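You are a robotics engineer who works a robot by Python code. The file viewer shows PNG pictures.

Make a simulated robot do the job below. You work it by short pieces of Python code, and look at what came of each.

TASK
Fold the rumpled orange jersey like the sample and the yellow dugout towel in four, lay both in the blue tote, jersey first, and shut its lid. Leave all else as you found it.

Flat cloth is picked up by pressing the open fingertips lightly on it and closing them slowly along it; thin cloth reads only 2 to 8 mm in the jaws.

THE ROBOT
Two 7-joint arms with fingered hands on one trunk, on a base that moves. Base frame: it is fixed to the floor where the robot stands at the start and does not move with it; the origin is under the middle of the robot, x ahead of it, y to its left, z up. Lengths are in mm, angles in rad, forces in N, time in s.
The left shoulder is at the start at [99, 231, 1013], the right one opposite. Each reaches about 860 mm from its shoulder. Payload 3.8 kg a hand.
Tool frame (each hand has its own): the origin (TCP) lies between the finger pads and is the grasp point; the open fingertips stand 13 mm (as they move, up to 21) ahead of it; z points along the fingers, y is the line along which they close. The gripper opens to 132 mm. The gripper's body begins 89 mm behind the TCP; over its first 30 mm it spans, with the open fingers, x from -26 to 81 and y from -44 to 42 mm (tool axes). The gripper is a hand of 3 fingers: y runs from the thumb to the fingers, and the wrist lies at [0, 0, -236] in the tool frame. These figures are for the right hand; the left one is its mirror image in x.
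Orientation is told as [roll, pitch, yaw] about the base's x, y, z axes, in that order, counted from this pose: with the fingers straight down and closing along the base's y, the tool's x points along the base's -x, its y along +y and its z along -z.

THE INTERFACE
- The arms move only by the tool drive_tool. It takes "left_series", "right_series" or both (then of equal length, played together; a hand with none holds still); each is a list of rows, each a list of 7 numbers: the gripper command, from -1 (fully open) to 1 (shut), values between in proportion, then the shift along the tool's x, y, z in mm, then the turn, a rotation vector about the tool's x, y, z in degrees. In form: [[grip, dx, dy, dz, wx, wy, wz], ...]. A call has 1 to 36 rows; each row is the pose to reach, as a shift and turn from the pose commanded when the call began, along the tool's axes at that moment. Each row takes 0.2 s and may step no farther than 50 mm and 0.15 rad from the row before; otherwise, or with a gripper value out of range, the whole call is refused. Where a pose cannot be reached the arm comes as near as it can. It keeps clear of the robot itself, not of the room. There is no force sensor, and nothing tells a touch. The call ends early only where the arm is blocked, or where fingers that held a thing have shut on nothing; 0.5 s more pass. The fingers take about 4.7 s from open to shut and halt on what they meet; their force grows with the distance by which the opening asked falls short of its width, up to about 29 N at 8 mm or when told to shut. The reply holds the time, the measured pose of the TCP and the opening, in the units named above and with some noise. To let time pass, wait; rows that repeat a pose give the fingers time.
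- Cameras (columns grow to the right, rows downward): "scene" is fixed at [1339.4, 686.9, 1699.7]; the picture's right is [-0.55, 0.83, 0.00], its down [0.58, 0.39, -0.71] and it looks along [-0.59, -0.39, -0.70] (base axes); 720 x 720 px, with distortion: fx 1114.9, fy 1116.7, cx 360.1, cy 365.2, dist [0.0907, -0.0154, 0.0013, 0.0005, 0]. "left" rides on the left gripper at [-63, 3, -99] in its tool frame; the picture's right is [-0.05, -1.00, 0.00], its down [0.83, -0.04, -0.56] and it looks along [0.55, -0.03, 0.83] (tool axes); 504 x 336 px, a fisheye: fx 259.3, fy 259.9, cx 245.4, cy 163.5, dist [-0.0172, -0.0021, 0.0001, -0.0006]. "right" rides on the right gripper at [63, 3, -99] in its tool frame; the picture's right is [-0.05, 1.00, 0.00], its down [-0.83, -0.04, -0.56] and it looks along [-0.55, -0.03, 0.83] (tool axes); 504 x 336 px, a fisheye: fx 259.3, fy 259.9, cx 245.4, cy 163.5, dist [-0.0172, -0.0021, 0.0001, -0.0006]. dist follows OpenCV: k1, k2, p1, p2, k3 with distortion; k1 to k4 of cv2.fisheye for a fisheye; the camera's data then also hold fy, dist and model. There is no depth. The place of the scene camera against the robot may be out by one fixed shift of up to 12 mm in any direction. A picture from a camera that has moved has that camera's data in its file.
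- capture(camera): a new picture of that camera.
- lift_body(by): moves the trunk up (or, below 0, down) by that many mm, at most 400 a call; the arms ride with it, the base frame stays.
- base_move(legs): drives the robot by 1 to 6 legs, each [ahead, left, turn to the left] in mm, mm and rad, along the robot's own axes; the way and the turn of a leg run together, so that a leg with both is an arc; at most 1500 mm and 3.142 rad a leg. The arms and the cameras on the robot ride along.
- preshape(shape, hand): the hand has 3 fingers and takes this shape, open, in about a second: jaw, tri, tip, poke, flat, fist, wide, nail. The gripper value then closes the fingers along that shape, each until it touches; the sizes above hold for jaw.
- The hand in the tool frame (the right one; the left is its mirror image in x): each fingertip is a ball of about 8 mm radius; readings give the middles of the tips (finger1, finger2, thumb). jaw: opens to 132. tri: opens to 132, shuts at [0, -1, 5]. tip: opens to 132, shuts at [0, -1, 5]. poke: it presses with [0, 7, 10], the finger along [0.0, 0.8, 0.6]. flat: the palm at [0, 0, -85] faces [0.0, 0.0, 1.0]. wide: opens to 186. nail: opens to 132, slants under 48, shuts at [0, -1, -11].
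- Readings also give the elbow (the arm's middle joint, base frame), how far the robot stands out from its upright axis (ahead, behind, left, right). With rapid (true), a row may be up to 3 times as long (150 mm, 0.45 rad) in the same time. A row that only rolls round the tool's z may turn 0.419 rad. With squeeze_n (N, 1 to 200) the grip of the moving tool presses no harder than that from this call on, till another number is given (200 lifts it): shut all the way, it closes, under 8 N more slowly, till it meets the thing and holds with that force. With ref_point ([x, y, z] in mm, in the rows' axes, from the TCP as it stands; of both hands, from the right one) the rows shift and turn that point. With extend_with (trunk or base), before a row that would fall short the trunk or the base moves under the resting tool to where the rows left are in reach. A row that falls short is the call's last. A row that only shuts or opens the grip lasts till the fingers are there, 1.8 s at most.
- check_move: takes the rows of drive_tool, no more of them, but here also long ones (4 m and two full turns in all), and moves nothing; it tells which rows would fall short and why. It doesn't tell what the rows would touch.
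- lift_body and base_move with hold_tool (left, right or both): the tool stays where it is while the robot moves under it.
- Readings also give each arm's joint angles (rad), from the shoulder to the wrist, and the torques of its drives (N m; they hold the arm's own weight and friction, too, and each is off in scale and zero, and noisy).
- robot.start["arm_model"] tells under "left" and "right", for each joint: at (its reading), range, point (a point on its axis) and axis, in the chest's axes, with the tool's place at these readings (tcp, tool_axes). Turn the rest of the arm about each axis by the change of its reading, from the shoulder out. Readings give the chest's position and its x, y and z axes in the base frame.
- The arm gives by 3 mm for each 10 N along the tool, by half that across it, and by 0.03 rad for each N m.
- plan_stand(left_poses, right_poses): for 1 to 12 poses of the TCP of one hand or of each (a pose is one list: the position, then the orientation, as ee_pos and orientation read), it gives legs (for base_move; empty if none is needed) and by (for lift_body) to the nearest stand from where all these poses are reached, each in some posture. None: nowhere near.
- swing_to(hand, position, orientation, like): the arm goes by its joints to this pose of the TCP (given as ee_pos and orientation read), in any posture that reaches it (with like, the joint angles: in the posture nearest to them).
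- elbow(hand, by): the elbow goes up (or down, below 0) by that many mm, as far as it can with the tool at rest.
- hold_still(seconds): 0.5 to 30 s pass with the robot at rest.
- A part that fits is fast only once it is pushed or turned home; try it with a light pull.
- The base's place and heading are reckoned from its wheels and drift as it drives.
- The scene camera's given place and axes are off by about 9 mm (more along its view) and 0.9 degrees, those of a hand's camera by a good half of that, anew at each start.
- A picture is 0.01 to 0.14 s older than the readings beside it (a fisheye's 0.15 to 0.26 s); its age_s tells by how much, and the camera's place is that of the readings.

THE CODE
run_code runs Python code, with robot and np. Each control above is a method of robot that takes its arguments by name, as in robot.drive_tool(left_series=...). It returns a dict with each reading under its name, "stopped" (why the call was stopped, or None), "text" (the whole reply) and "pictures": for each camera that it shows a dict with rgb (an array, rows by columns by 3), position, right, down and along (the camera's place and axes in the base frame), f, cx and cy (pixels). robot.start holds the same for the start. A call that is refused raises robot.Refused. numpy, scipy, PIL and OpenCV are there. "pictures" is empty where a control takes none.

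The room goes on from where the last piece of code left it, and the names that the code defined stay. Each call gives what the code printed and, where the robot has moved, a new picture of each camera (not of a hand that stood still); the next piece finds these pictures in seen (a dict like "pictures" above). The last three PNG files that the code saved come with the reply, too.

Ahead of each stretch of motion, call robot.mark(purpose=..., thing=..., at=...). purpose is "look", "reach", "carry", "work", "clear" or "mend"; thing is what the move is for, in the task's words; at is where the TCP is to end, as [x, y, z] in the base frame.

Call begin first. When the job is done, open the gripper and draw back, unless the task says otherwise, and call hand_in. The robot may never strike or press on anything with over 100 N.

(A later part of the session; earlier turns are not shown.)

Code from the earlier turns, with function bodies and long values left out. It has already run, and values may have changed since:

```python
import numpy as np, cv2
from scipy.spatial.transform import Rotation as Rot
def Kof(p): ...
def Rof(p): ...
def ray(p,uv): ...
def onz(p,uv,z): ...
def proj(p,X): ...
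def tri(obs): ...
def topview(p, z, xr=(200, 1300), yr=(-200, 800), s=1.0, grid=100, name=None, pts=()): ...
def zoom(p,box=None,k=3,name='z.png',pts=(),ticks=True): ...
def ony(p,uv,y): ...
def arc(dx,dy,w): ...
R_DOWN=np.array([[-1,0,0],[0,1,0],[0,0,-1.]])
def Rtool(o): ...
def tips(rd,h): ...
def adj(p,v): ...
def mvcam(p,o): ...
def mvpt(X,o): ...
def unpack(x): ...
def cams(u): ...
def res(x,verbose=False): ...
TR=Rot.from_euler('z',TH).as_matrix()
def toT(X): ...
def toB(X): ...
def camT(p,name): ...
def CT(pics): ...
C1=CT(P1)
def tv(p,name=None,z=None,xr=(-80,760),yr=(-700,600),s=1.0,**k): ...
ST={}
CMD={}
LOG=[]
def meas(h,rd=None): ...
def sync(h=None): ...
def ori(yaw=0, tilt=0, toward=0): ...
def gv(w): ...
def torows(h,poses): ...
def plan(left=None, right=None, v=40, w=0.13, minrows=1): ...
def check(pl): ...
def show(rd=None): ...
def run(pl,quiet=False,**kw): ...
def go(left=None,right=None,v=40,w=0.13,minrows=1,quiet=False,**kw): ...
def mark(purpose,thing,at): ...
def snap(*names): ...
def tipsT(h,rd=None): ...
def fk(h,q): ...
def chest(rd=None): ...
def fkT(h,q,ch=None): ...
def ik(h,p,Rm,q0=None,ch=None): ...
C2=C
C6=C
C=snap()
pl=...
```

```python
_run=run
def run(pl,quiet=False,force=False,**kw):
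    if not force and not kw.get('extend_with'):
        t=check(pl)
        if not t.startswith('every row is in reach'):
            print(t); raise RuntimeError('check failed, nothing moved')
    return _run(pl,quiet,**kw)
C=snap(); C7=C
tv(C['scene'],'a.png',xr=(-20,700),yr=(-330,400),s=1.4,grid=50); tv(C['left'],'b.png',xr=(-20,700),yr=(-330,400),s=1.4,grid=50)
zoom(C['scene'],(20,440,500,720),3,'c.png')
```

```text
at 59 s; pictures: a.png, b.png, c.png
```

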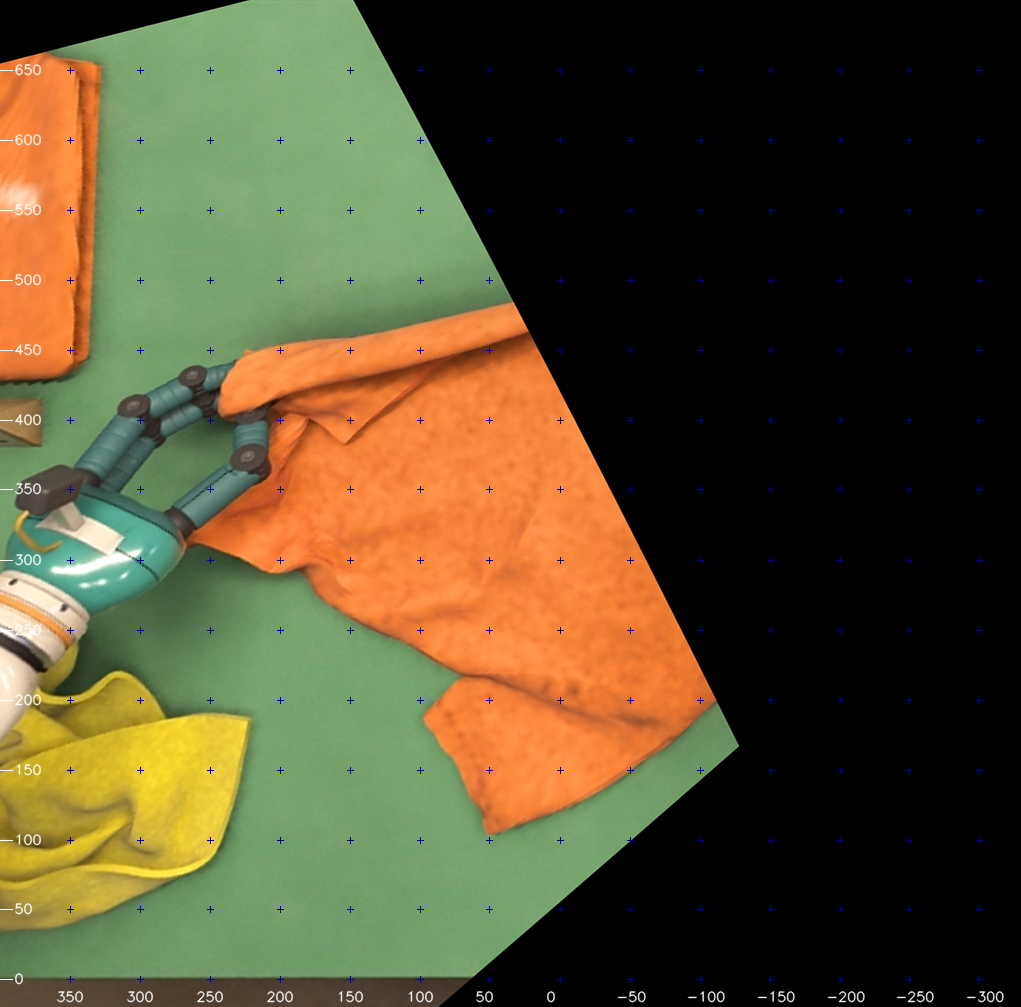

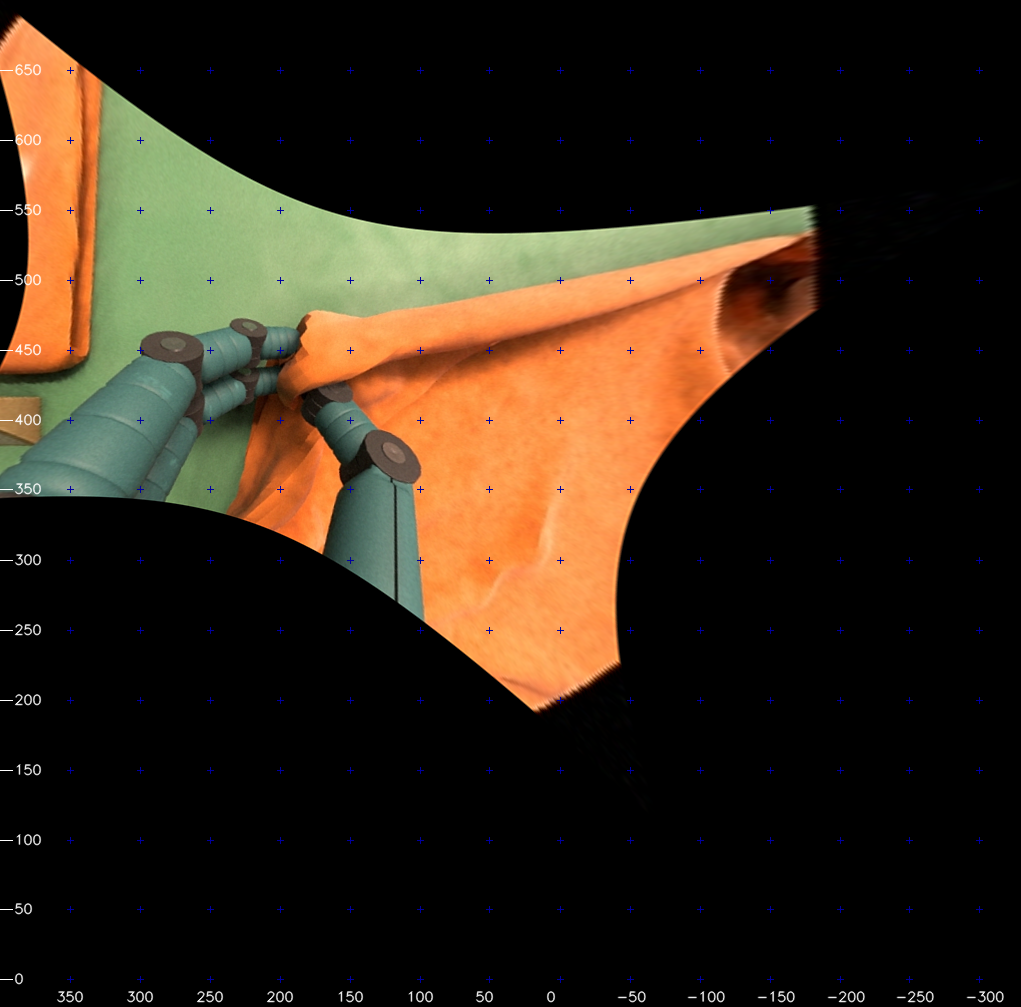

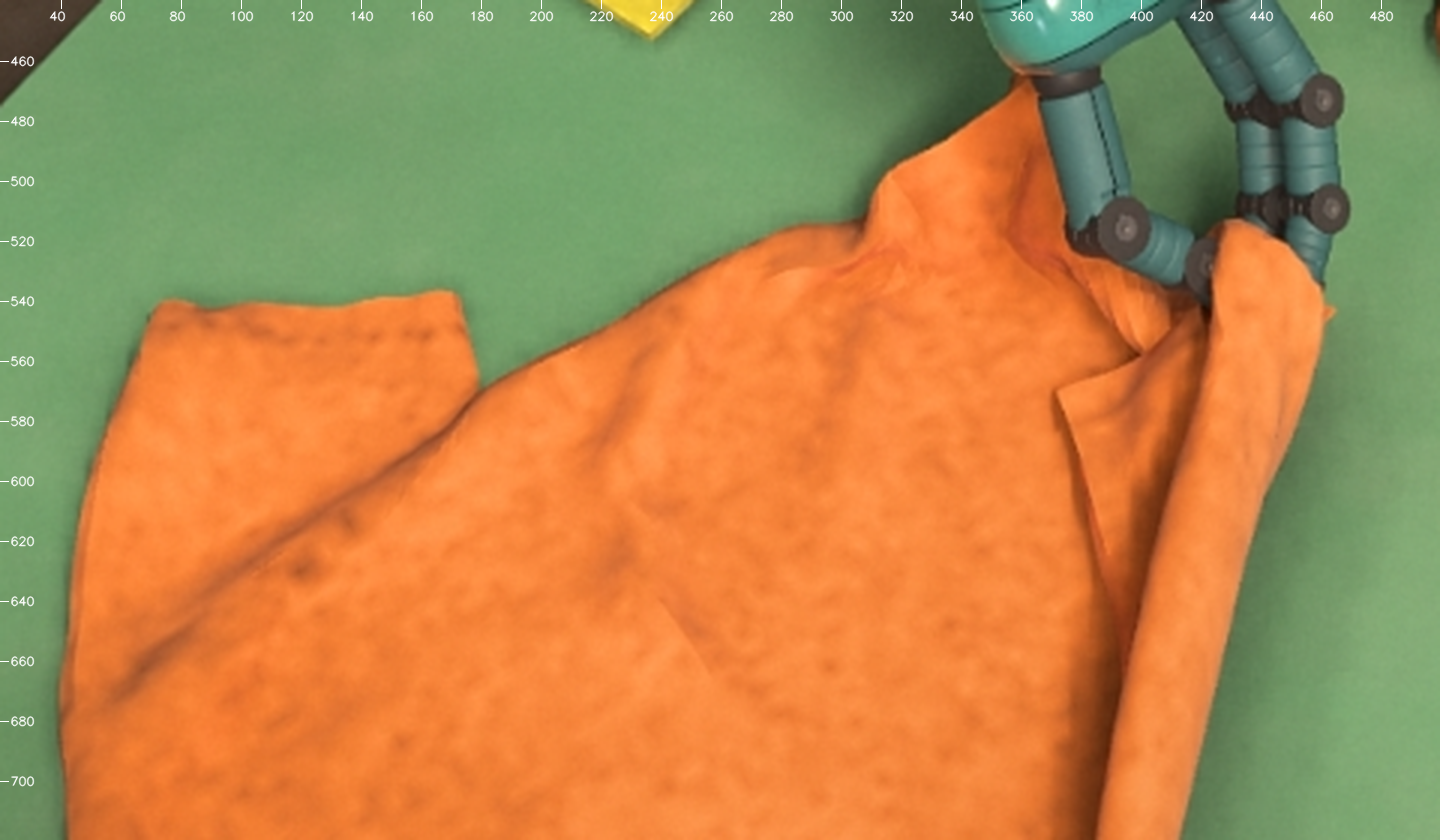

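```python
print(check(plan(left=[([415,198,875],None),([385,205,930],None)])))
qn=[2.6,1.2,-1.5,1.6,-1.3,1.7,0.3]
for p,o in (([330,250,1020],ori(90)),([300,230,1000],ori(60,10,-40)),([330,230,1000],ori(0,15,0))):
    q,e=ik('left',p,o,q0=qn); print(np.round(q,2).tolist(),round(e,1))
```

```text
every row is in reach
left fingertips at the last pose, as now bent (base frame): [[721.0, 358.0, 933.0], [718.0, 339.0, 919.0], [734.0, 344.0, 927.0]]
[2.58, 1.11, -1.56, 1.1, -1.2, 1.88, 0.57] 0.0
[2.53, 1.31, -1.48, 1.5, -1.18, 1.67, 0.24] 0.0
[2.52, 1.26, -1.45, 1.51, -1.36, 1.65, -0.77] 0.0
at 59 s; pictures: scene
```

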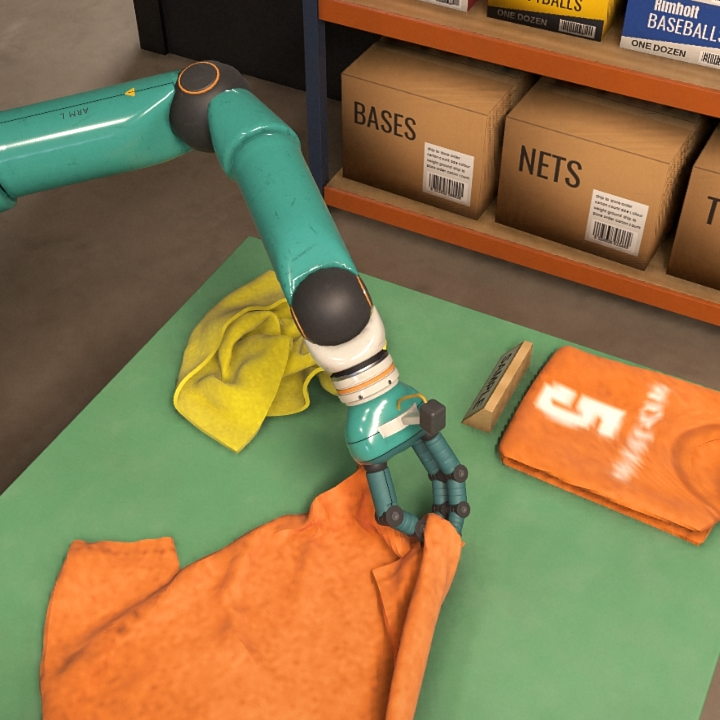

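```python
def swing(h,p,Rm,like=None):
    e=Rot.from_matrix(TR@Rm@R_DOWN.T).as_euler('xyz')
    kw=dict(hand=h,position=[float(x) for x in toB(p)],orientation=[float(x) for x in e])
    if like is not None: kw['like']=[float(x) for x in like]
    rd=robot.swing_to(**kw); ST['r']=rd; LOG.append(rd); CMD[h]=(np.array(p,float),Rm); show(); return rd
mark('clear','hem of the orange jersey',[370,215,960])
go(left=[(None,None,gv(70))],quiet=True)
go(left=[([408,203,872],None),([370,215,960],None)],v=30,quiet=True)
mark('mend','left arm back to its normal posture, above the hem',[310,200,1030])
o=ori(85,5,-90); q,e=ik('left',[310,200,1030],o,q0=qn)
swing('left',[310,200,1030],o,q)
C=snap(); C8=C
tv(C['scene'],'a.png',xr=(-20,700),yr=(-330,400),s=1.4,grid=50); tv(C['left'],'b.png',xr=(-20,700),yr=(-330,400),s=1.4,grid=50)
zoom(C['scene'],(220,420,520,720),4,'c.png')
```

```text
left at [ 310.3  200.1 1029.6] err [ 0.3  0.1 -0.4] 0.004 w 71.0 q [ 2.62  1.1  -1.58  1.2  -1.07  1.81  0.61] tq [15.55  1.69  6.16 -2.33  0.08 -0.03  0.03]
right at [ 530.1 -195.6  842.5] err [-0.1 -0.5  0.1] 0.002 w 0.0 q [ 1.93  1.04 -1.17  1.23  1.24 -0.94 -1.19] tq [12.63  5.25  9.9   0.33 -0.16  0.8   0.09]
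t 68.5 stopped None trunk [-293.0, 189.0] base [-268.7   -0.9] {}
at 69 s; pictures: scene, left, a.png, b.png, c.png
```

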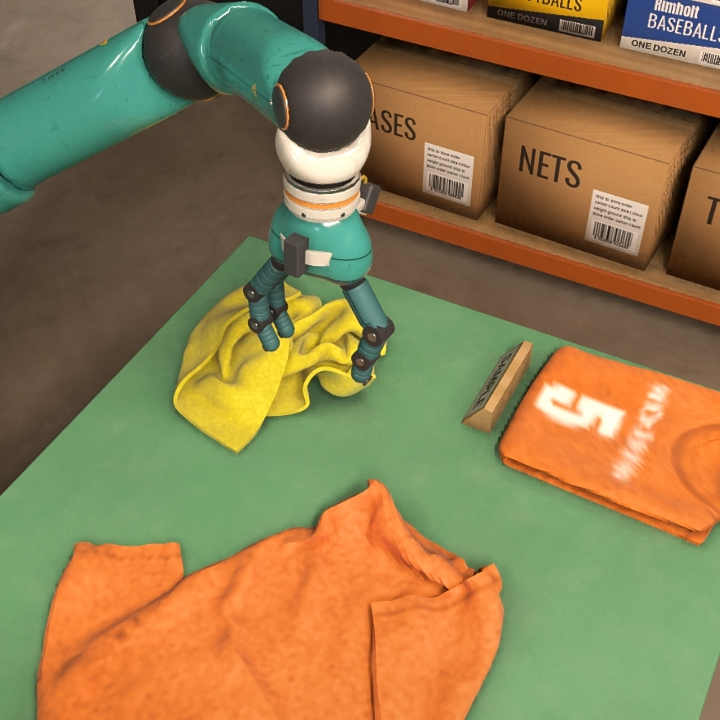

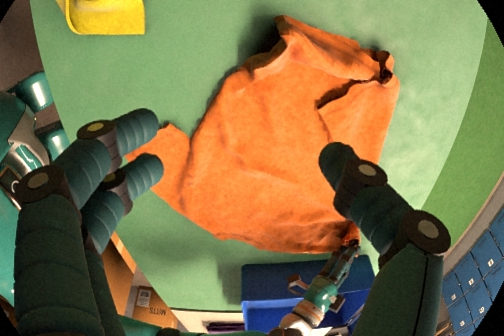

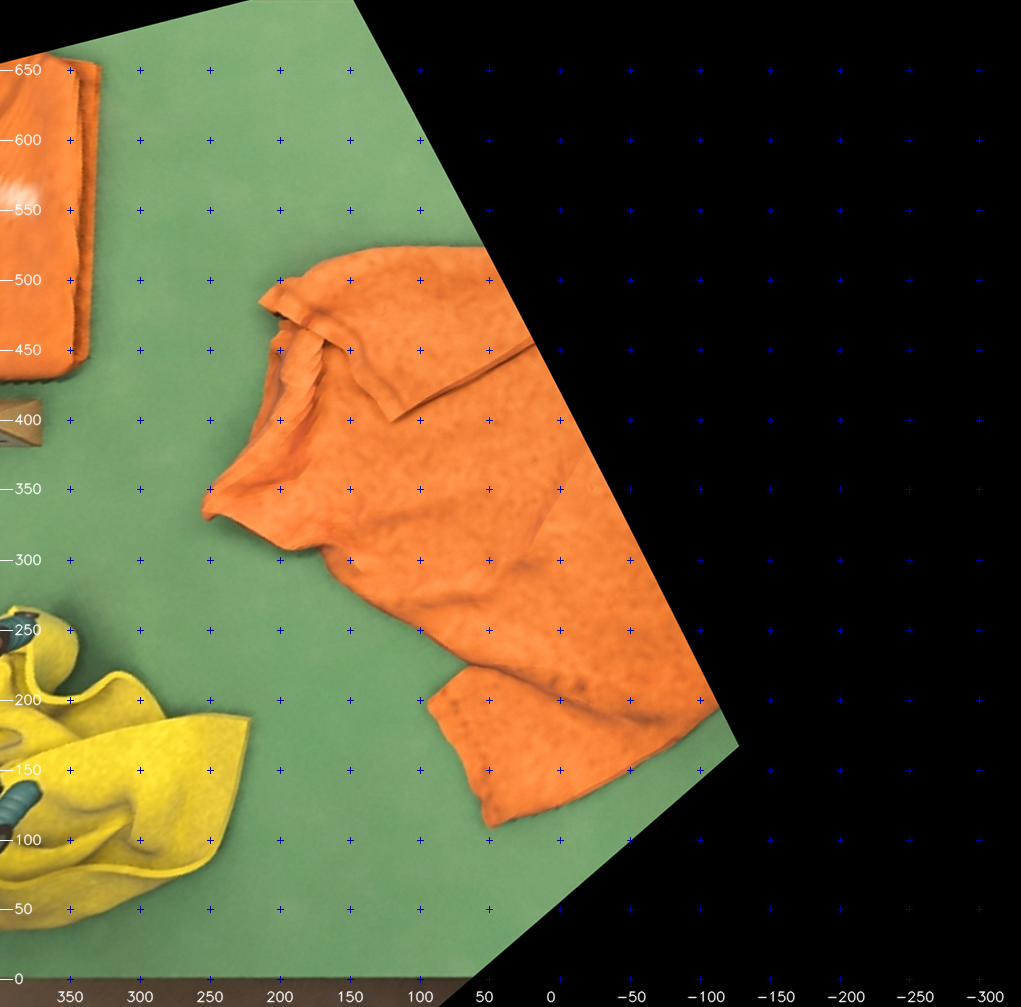

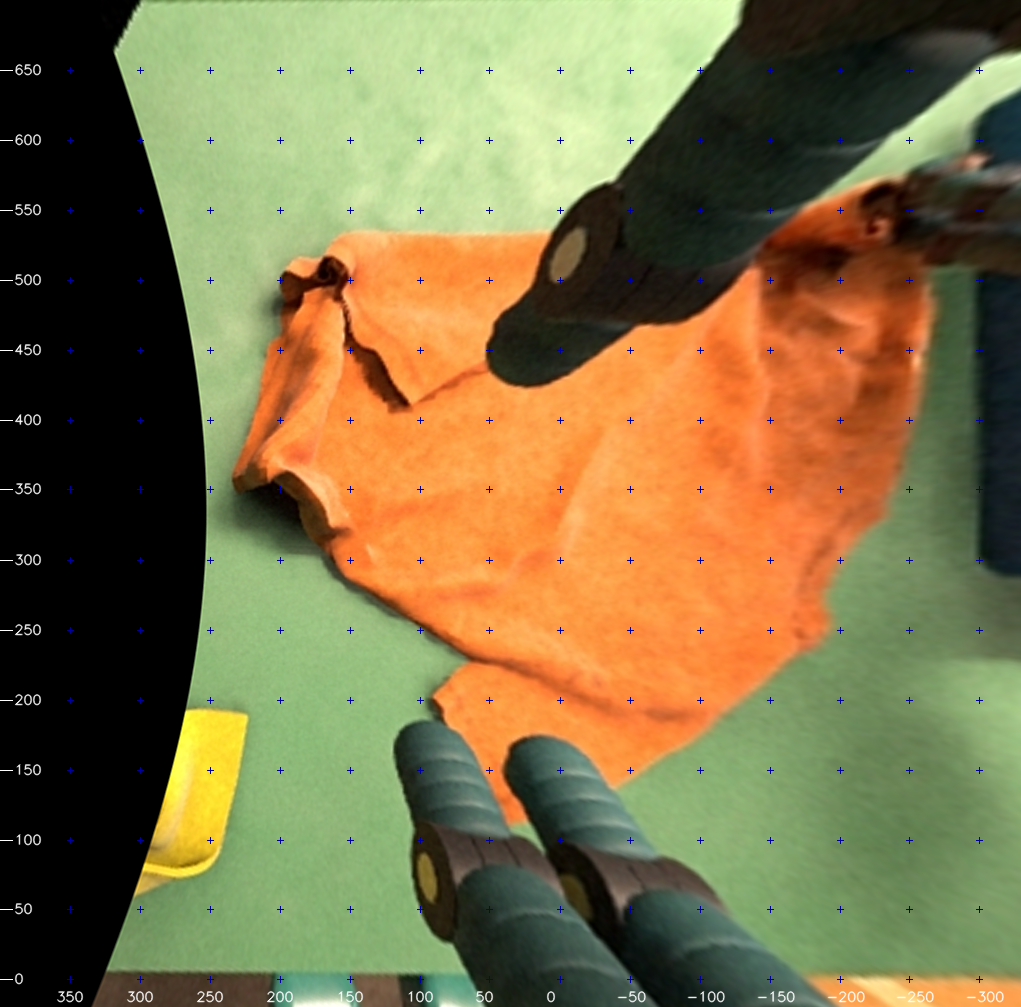

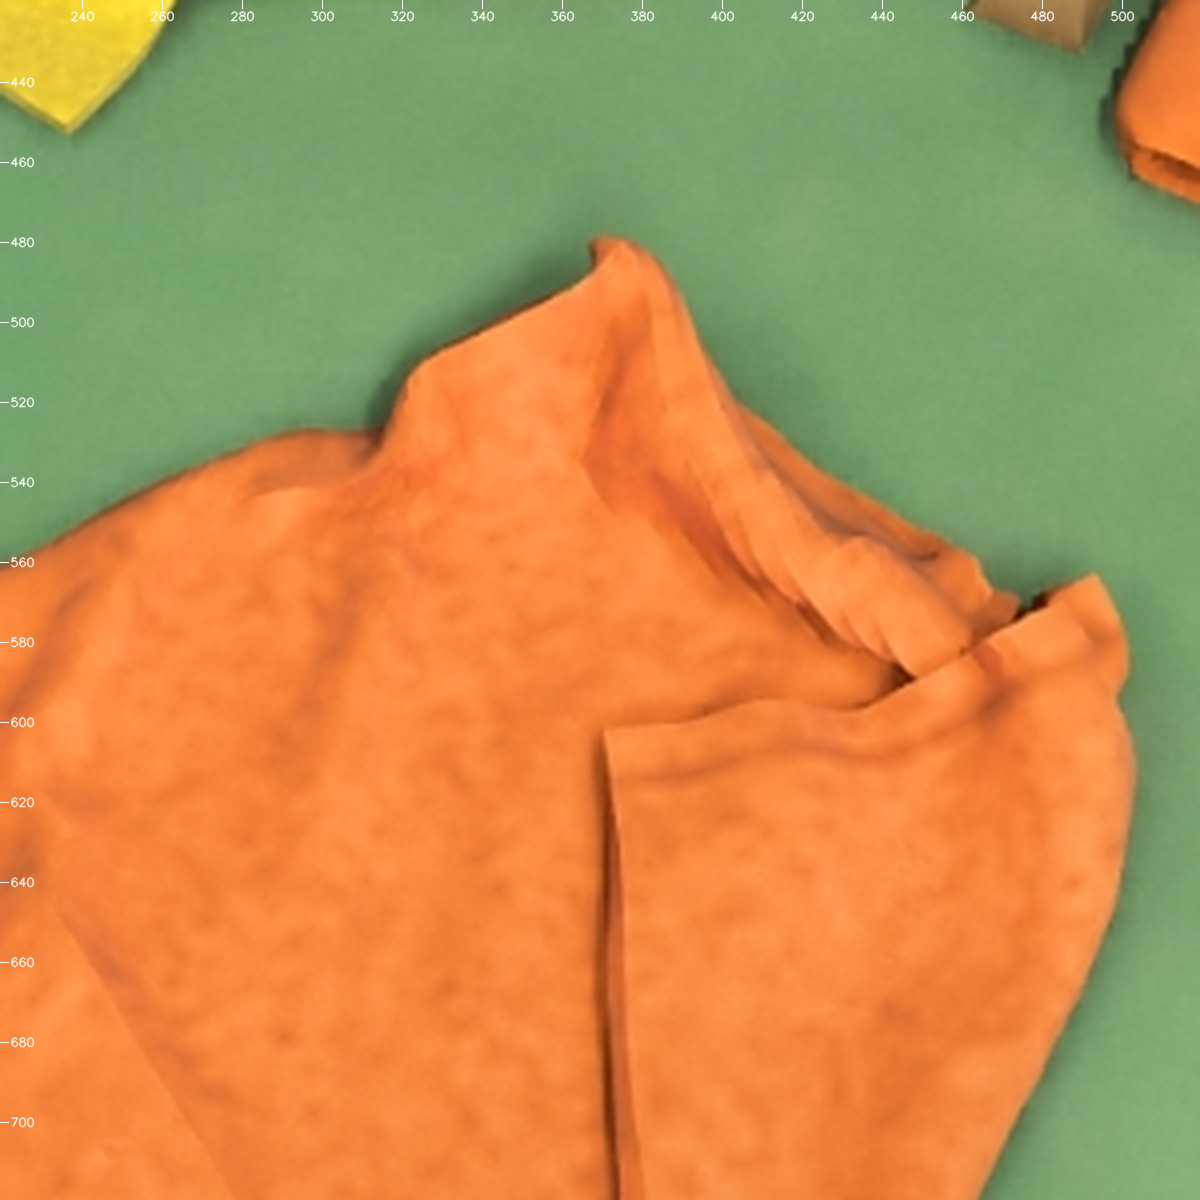

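```python
mark('reach','shoulder of the orange jersey',[193,-85,816])
oL=ori(126)
go(left=[([240,20,950],ori(110),gv(50)),([193,-85,868],oL)],v=40)
C=snap('left','scene'); C9=C
tv(C['left'],'a.png',xr=(50,450),yr=(-330,150),s=2.5,grid=25,pts=[(193,-85)]); zoom(C['left'],None,2.5,'b.png')
```

```text
left at [192.8 -85.1 867.5] err [-0.2 -0.1 -0.5] 0.005 w 49.2 q [ 2.63  0.54 -1.7   1.5  -1.04  1.35  2.02] tq [14.84  6.15  6.74 -2.87  0.07 -0.12  0.  ]
right at [ 530.1 -195.5  842.6] err [-0.  -0.4  0.2] 0.002 w 0.0 q [ 1.94  1.04 -1.17  1.23  1.24 -0.94 -1.19] tq [12.83  5.77  9.81  0.2  -0.13  0.91  0.08]
t 71.5 stopped None trunk [-293.0, 189.0] base [-268.7   -0.9] {"left joints allow a turn about the tool's z of": [5.061, -1.222]}
at 71 s; pictures: scene, left, a.png, b.png
```

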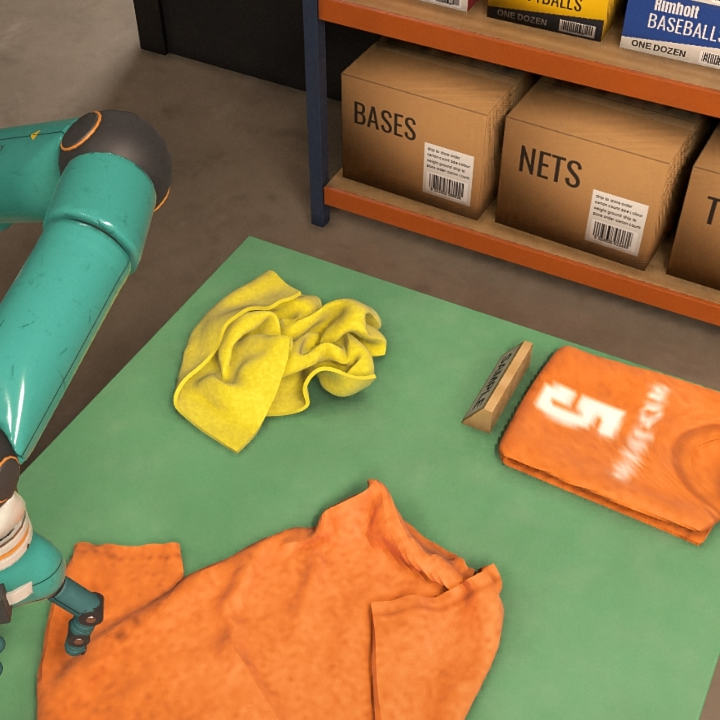

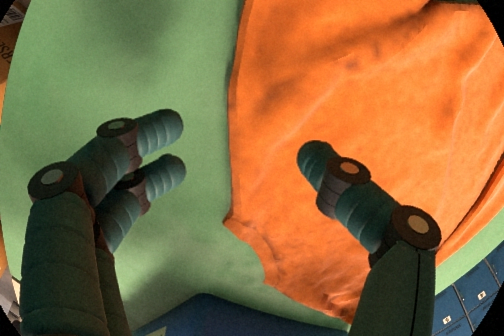

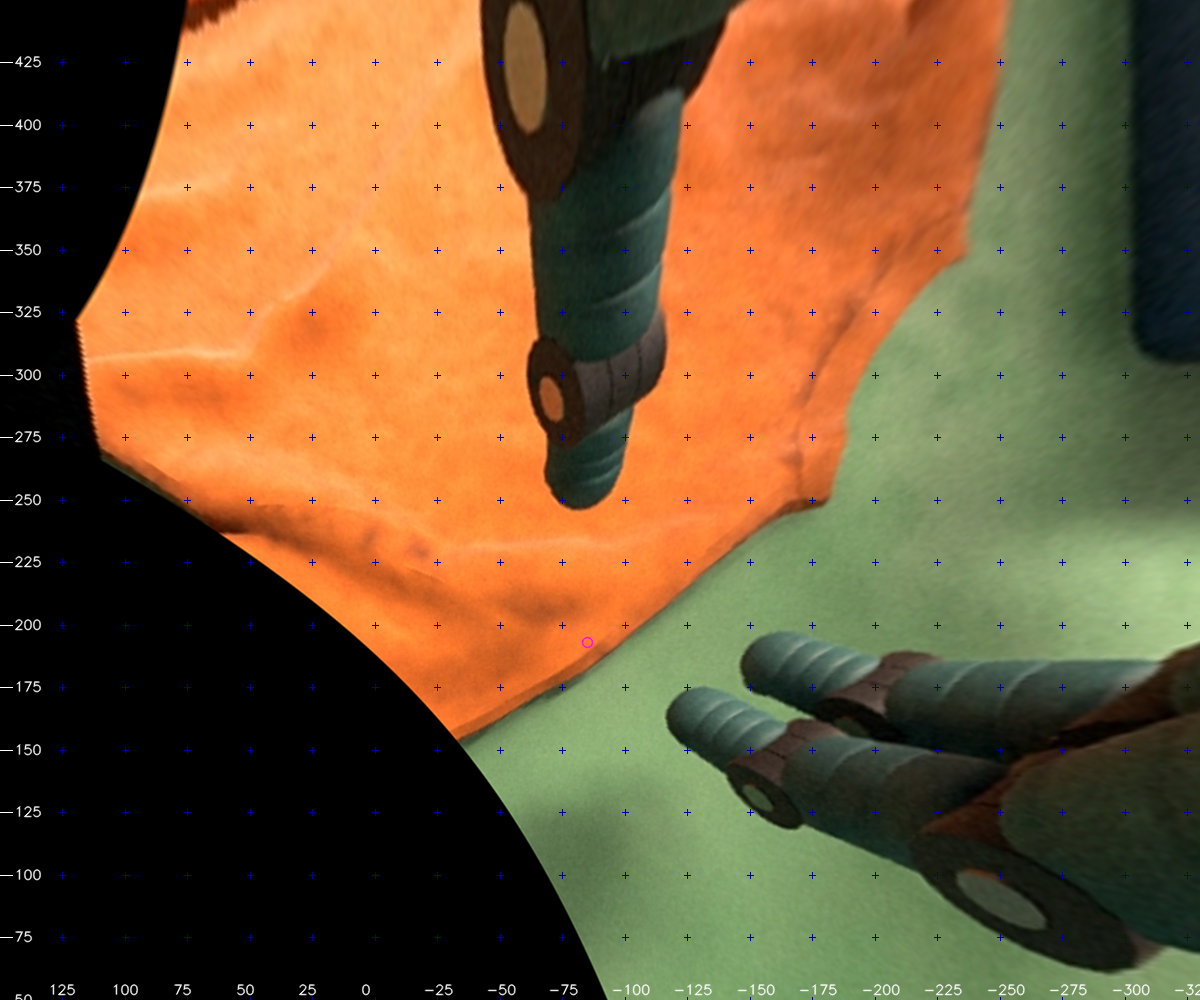

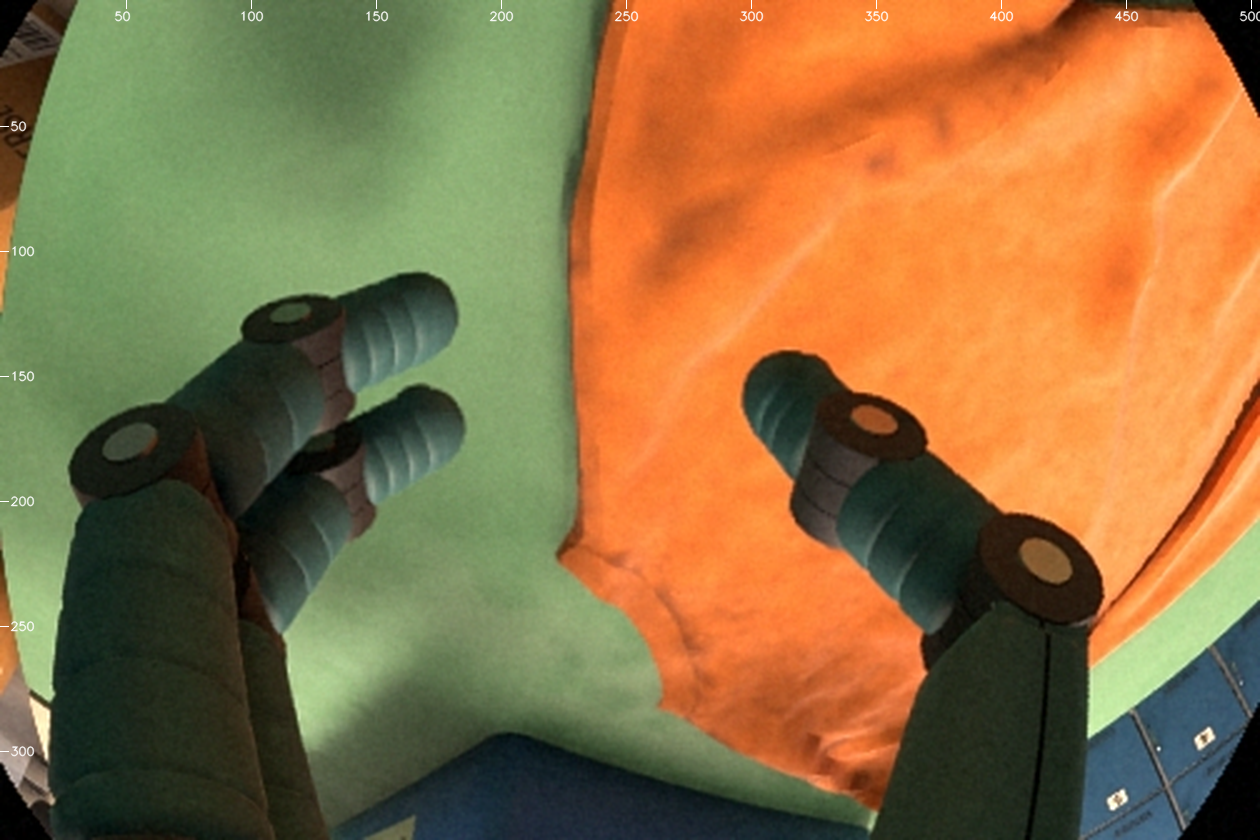

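```python
def fz(h,rd=None):
    # vertical force estimate needs a baseline; returns torque-projected wrench
    rd=rd or ST['r']; q=np.array(rd[h+'_joint angles']); ch=chest(rd); J=[]
    for i in range(7):
        d=np.zeros(7); d[i]=1e-4; J.append((fkT(h,q+d,ch)[0]-fkT(h,q,ch)[0])/1e-4/1000)
    return np.array(J),np.array(rd[h+'_joint torques'])
go(left=[([194,-72,840],),([194,-72,821],)],v=[20,12]); print(ST['r']['left_fingertips'])
go(left=[([194,-72,817],)]); print(ST['r']['left_fingertips']); print(np.round(fz('left')[0][:,2],2).tolist())
C=snap('left'); zoom(C['left'],(100,60,400,240),4,'a.png')
```

```text
left at [194.2 -71.9 820.5] err [ 0.2  0.1 -0.5] 0.003 w 49.2 q [ 2.58  0.55 -1.77  1.58 -1.1   1.25  2.05] tq [15.24  5.08  6.55 -3.54  0.05 -0.04  0.03]
right at [ 530.1 -195.5  842.4] err [-0.  -0.4  0. ] 0.002 w 0.0 q [ 1.93  1.04 -1.17  1.23  1.24 -0.94 -1.19] tq [13.1   4.88  9.62 -0.04 -0.18  0.8   0.09]
t 72.6 stopped None trunk [-293.0, 189.0] base [-268.7   -0.9] {"left joints allow a turn about the tool's z of": [5.061, -1.222]}
[[-12.2, 33.0, 5.8], [12.2, 33.4, 4.7], [0.1, -34.4, 4.4]]
left at [194.1 -71.8 817.7] err [0.1 0.2 0.7] 0.005 w 49.2 q [ 2.57  0.55 -1.77  1.58 -1.1   1.24  2.05] tq [15.34  4.99  5.91 -3.31  0.05  0.01  0.05]
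right at [ 530.  -195.4  842.6] err [-0.1 -0.3  0.2] 0.002 w 0.0 q [ 1.93  1.04 -1.17  1.23  1.24 -0.94 -1.19] tq [12.67  5.5   9.71  0.17 -0.15  0.78  0.11]
t 73.2 stopped None trunk [-293.0, 189.0] base [-268.7   -0.9] {"left joints allow a turn about the tool's z of": [5.061, -1.222]}
[[-12.2, 33.0, 5.8], [12.2, 33.4, 4.7], [0.1, -34.4, 4.4]]
[0.41, 0.19, 0.28, -0.14, -0.0, 0.0, 0.0]
at 73 s; pictures: scene, left, a.png
```

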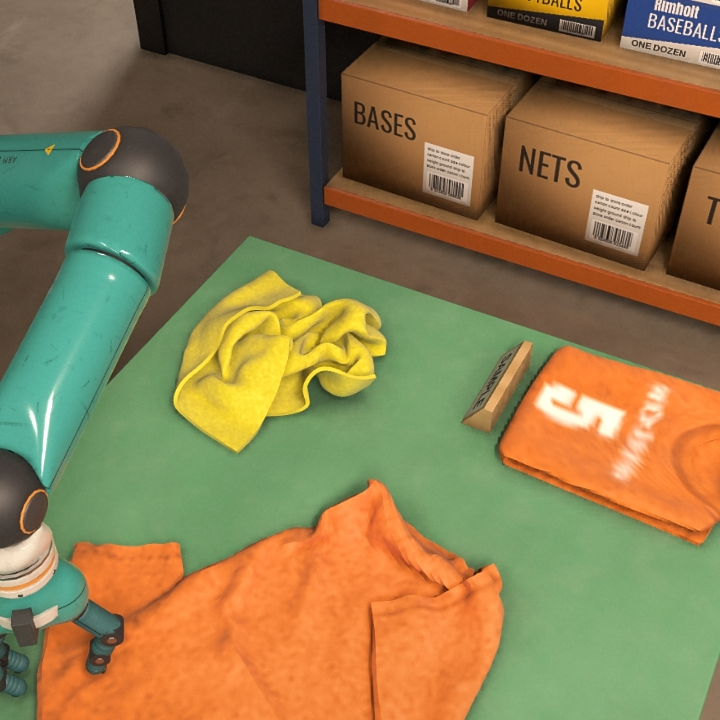

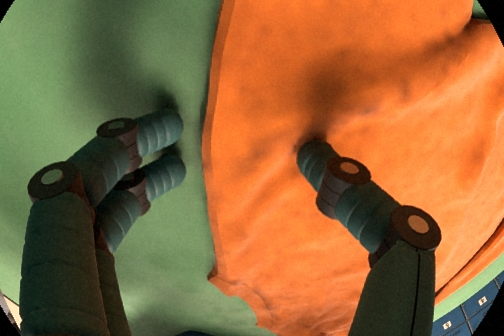

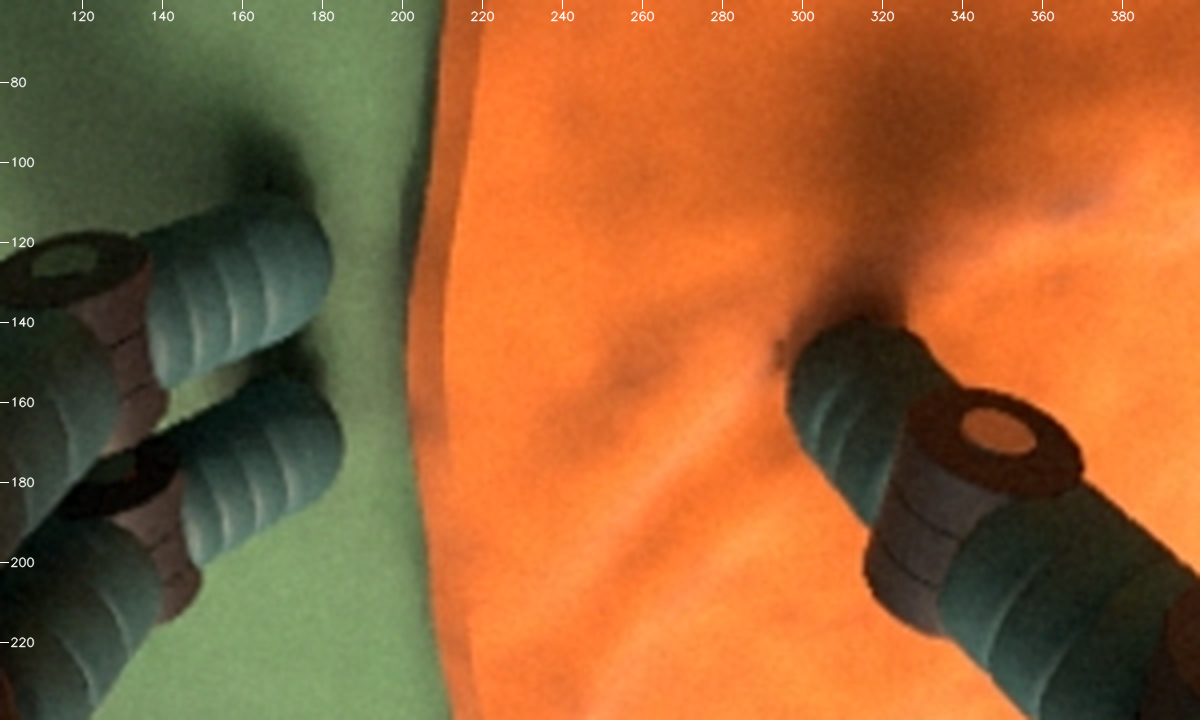

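```python
go(left=[([194,-72,814],)]); print(ST['r']['left_fingertips'])
go(left=[(None,None,1.0)],minrows=2); print(ST['r']['left_fingertips'])
C=snap('left'); zoom(C['left'],(100,60,400,240),4,'a.png')
```

```text
left at [194.  -72.1 817. ] err [ 0.  -0.1  3. ] 0.007 w 49.8 q [ 2.57  0.55 -1.77  1.58 -1.11  1.24  2.05] tq [13.43  4.35  4.82 -2.14  0.01 -0.29  0.05]
right at [ 529.8 -195.4  842.7] err [-0.3 -0.4  0.3] 0.002 w 0.0 q [ 1.93  1.04 -1.17  1.23  1.24 -0.94 -1.19] tq [12.87  5.34  9.67  0.03 -0.22  0.79  0.09]
t 74.0 stopped None trunk [-293.0, 189.0] base [-268.7   -0.9] {"left joints allow a turn about the tool's z of": [5.061, -1.396]}
[[-12.2, 33.0, 5.8], [12.2, 33.4, 4.7], [0.1, -34.4, 4.4]]
left at [194.9 -71.9 817.6] err [0.9 0.1 3.6] 0.009 w 0.0 q [ 2.57  0.55 -1.77  1.58 -1.11  1.24  2.05] tq [12.19  4.19  5.1  -2.04  0.53 -0.21  0.02]
right at [ 529.8 -195.3  842.7] err [-0.3 -0.3  0.3] 0.002 w 0.0 q [ 1.93  1.04 -1.17  1.23  1.24 -0.94 -1.19] tq [12.85  5.51  9.4   0.02 -0.17  0.82  0.08]
t 76.9 stopped None trunk [-293.0, 189.0] base [-268.7   -0.9] {"left joints allow a turn about the tool's z of": [5.061, -1.396]}
[[-12.1, 2.6, 5.8], [12.2, 2.9, 5.8], [-0.1, -12.9, 4.2]]
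at 77 s; pictures: scene, left, a.png
```

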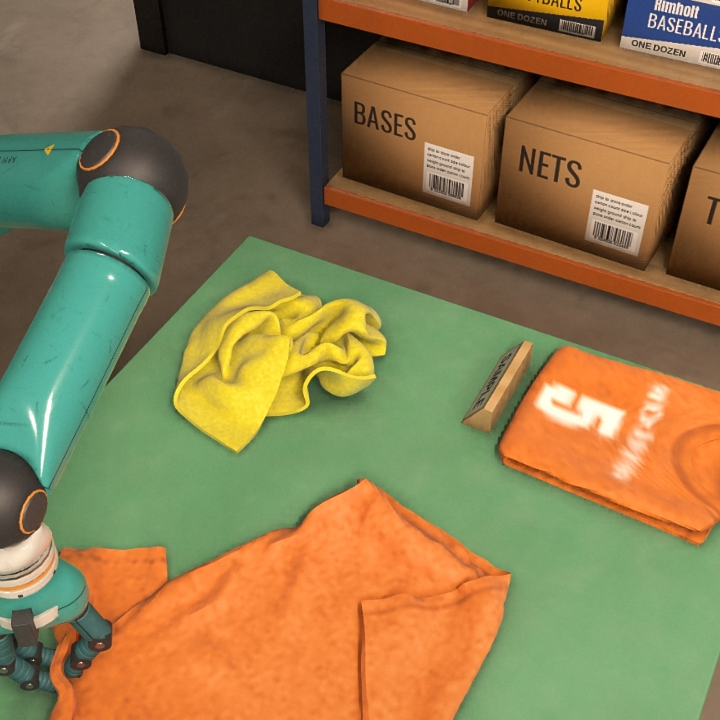

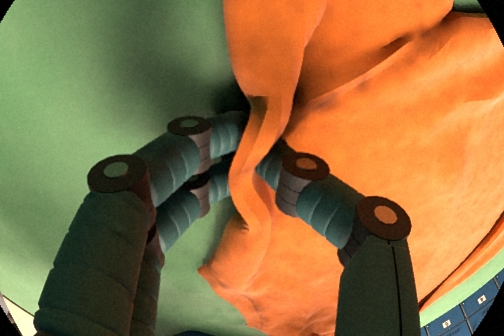

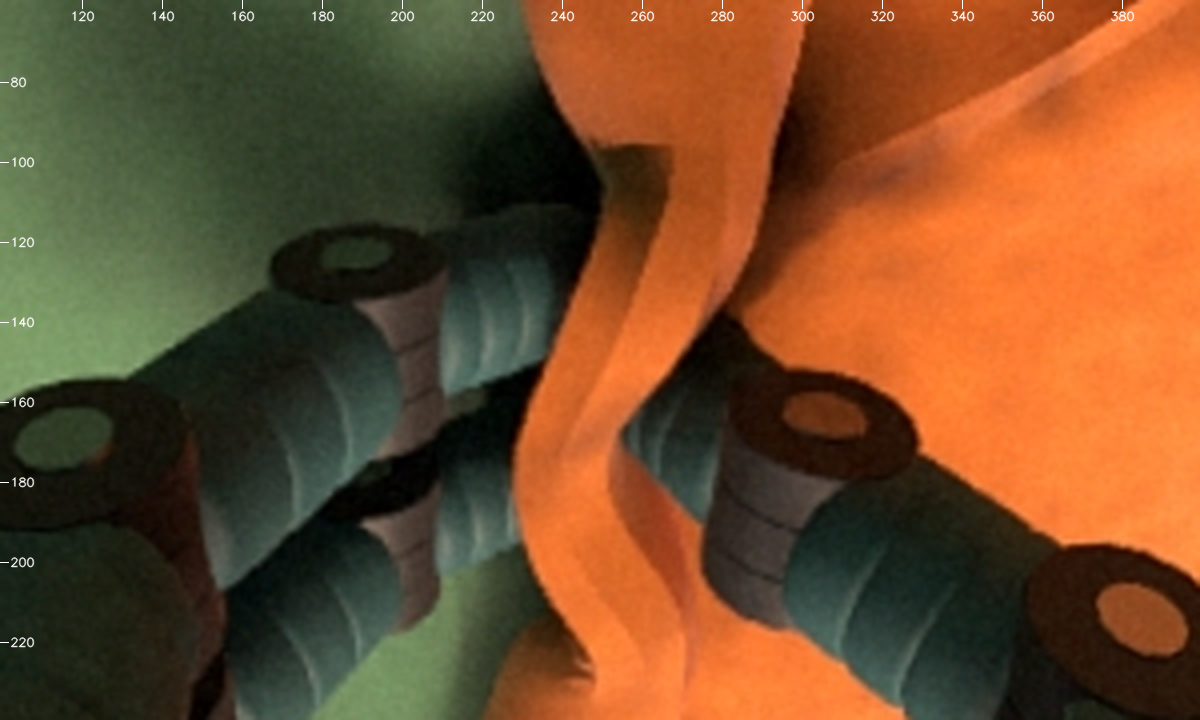

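```python
pl=plan(left=[([200,-60,880],None),([300,60,1080],ori(110,25,0)),([400,150,1310],ori(100,55,0))],
        right=[([520,-195,890],None),([480,-240,1060],ori(20,48,15)),([450,-275,1255],ori(20,60,15))],v=[30,40,40])
print(len(pl['left']),check(pl))
for h in pl:
    q=None
    for p,Rm,g in pl[h][2::3]:
        q,e=ik(h,p,Rm,q); print(h,p,np.round(q,2).tolist(),round(e,1))
```

```text
16 every row is in reach
left fingertips at the last pose, as now bent (base frame): [[767.0, 366.0, 1302.0], [790.0, 370.0, 1306.0], [775.0, 375.0, 1318.0]]
right fingertips at the last pose, as now bent (base frame): [[1201.0, 461.0, 1244.0], [1185.0, 471.0, 1262.0], [1194.0, 463.0, 1254.0]]
left [203.9 -53.9 898.7] [2.68, 0.64, -1.71, 1.56, -1.04, 1.38, 1.97] 0.0
left [246.8   0.4 987.4] [2.8, 0.79, -1.69, 1.57, -1.13, 1.47, 1.76] 0.0
left [ 299.8   59.8 1079.6] [2.89, 0.92, -1.68, 1.48, -1.24, 1.52, 1.45] 0.0
left [ 343.4  102.5 1175.8] [2.97, 0.96, -1.68, 1.31, -1.38, 1.53, 1.2] 0.0
left [ 386.   139.3 1275.8] [2.97, 0.92, -1.56, 1.05, -1.58, 1.51, 0.92] 0.0
right [ 516.7 -195.9  904.6] [2.02, 1.09, -1.14, 1.29, 1.28, -1.04, -1.19] 0.0
right [ 498.  -215.5  979.6] [2.1, 1.18, -1.09, 1.35, 1.34, -1.13, -1.22] 0.0
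right [ 480.1 -239.9 1059.7] [2.21, 1.24, -1.04, 1.32, 1.4, -1.24, -1.29] 0.0
right [ 465.8 -256.4 1141.3] [2.32, 1.27, -1.0, 1.27, 1.42, -1.29, -1.34] 0.0
right [ 453.6 -270.7 1226.1] [2.46, 1.24, -0.97, 1.13, 1.42, -1.35, -1.43] 0.0
at 77 s; pictures: scene
```

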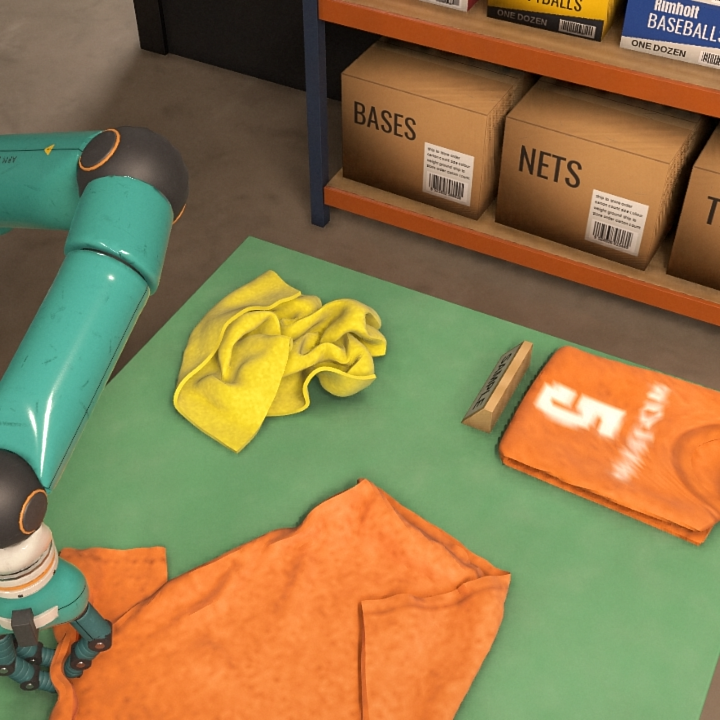

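```python
mark('work','orange jersey: hang it from the shoulder line',[400,150,1310])
run(pl)
C=snap(); zoom(C['scene'],(0,100,620,720),2,'a.png'); zoom(C['left'],None,2,'b.png'); zoom(C['right'],None,2,'c.png'); print(ST['r']['left_fingertips'],ST['r']['right_fingertips'])
```

```text
left at [ 399.8  146.9 1309.7] err [-0.2 -3.1 -0.3] 0.013 w 0.0 q [ 2.84  0.86 -1.19  0.91 -1.87  1.61  0.76] tq [14.06  6.85  3.86 -3.28 -2.12  0.08  0.12]
right at [ 449.  -271.1 1256.5] err [-1.   3.9  1.5] 0.005 w 0.0 q [ 2.52  1.22 -0.96  1.07  1.41 -1.36 -1.47] tq [ 8.9   4.12  5.47 -1.68 -1.25  0.31  0.  ]
t 80.8 stopped None trunk [-293.0, 189.0] base [-268.7   -0.9] {"left joints allow a turn about the tool's z of": [3.665, -2.269], "right joints allow a turn about the tool's z of": [4.538, -1.396]}
[[-12.1, 2.6, 5.8], [13.5, 1.9, 5.2], [-0.1, -12.9, 4.2]] [[11.6, -3.2, 3.0], [-12.1, 5.3, 6.6], [-0.6, -0.3, 1.8]]
at 81 s; pictures: scene, right, left, a.png, b.png, c.png
```

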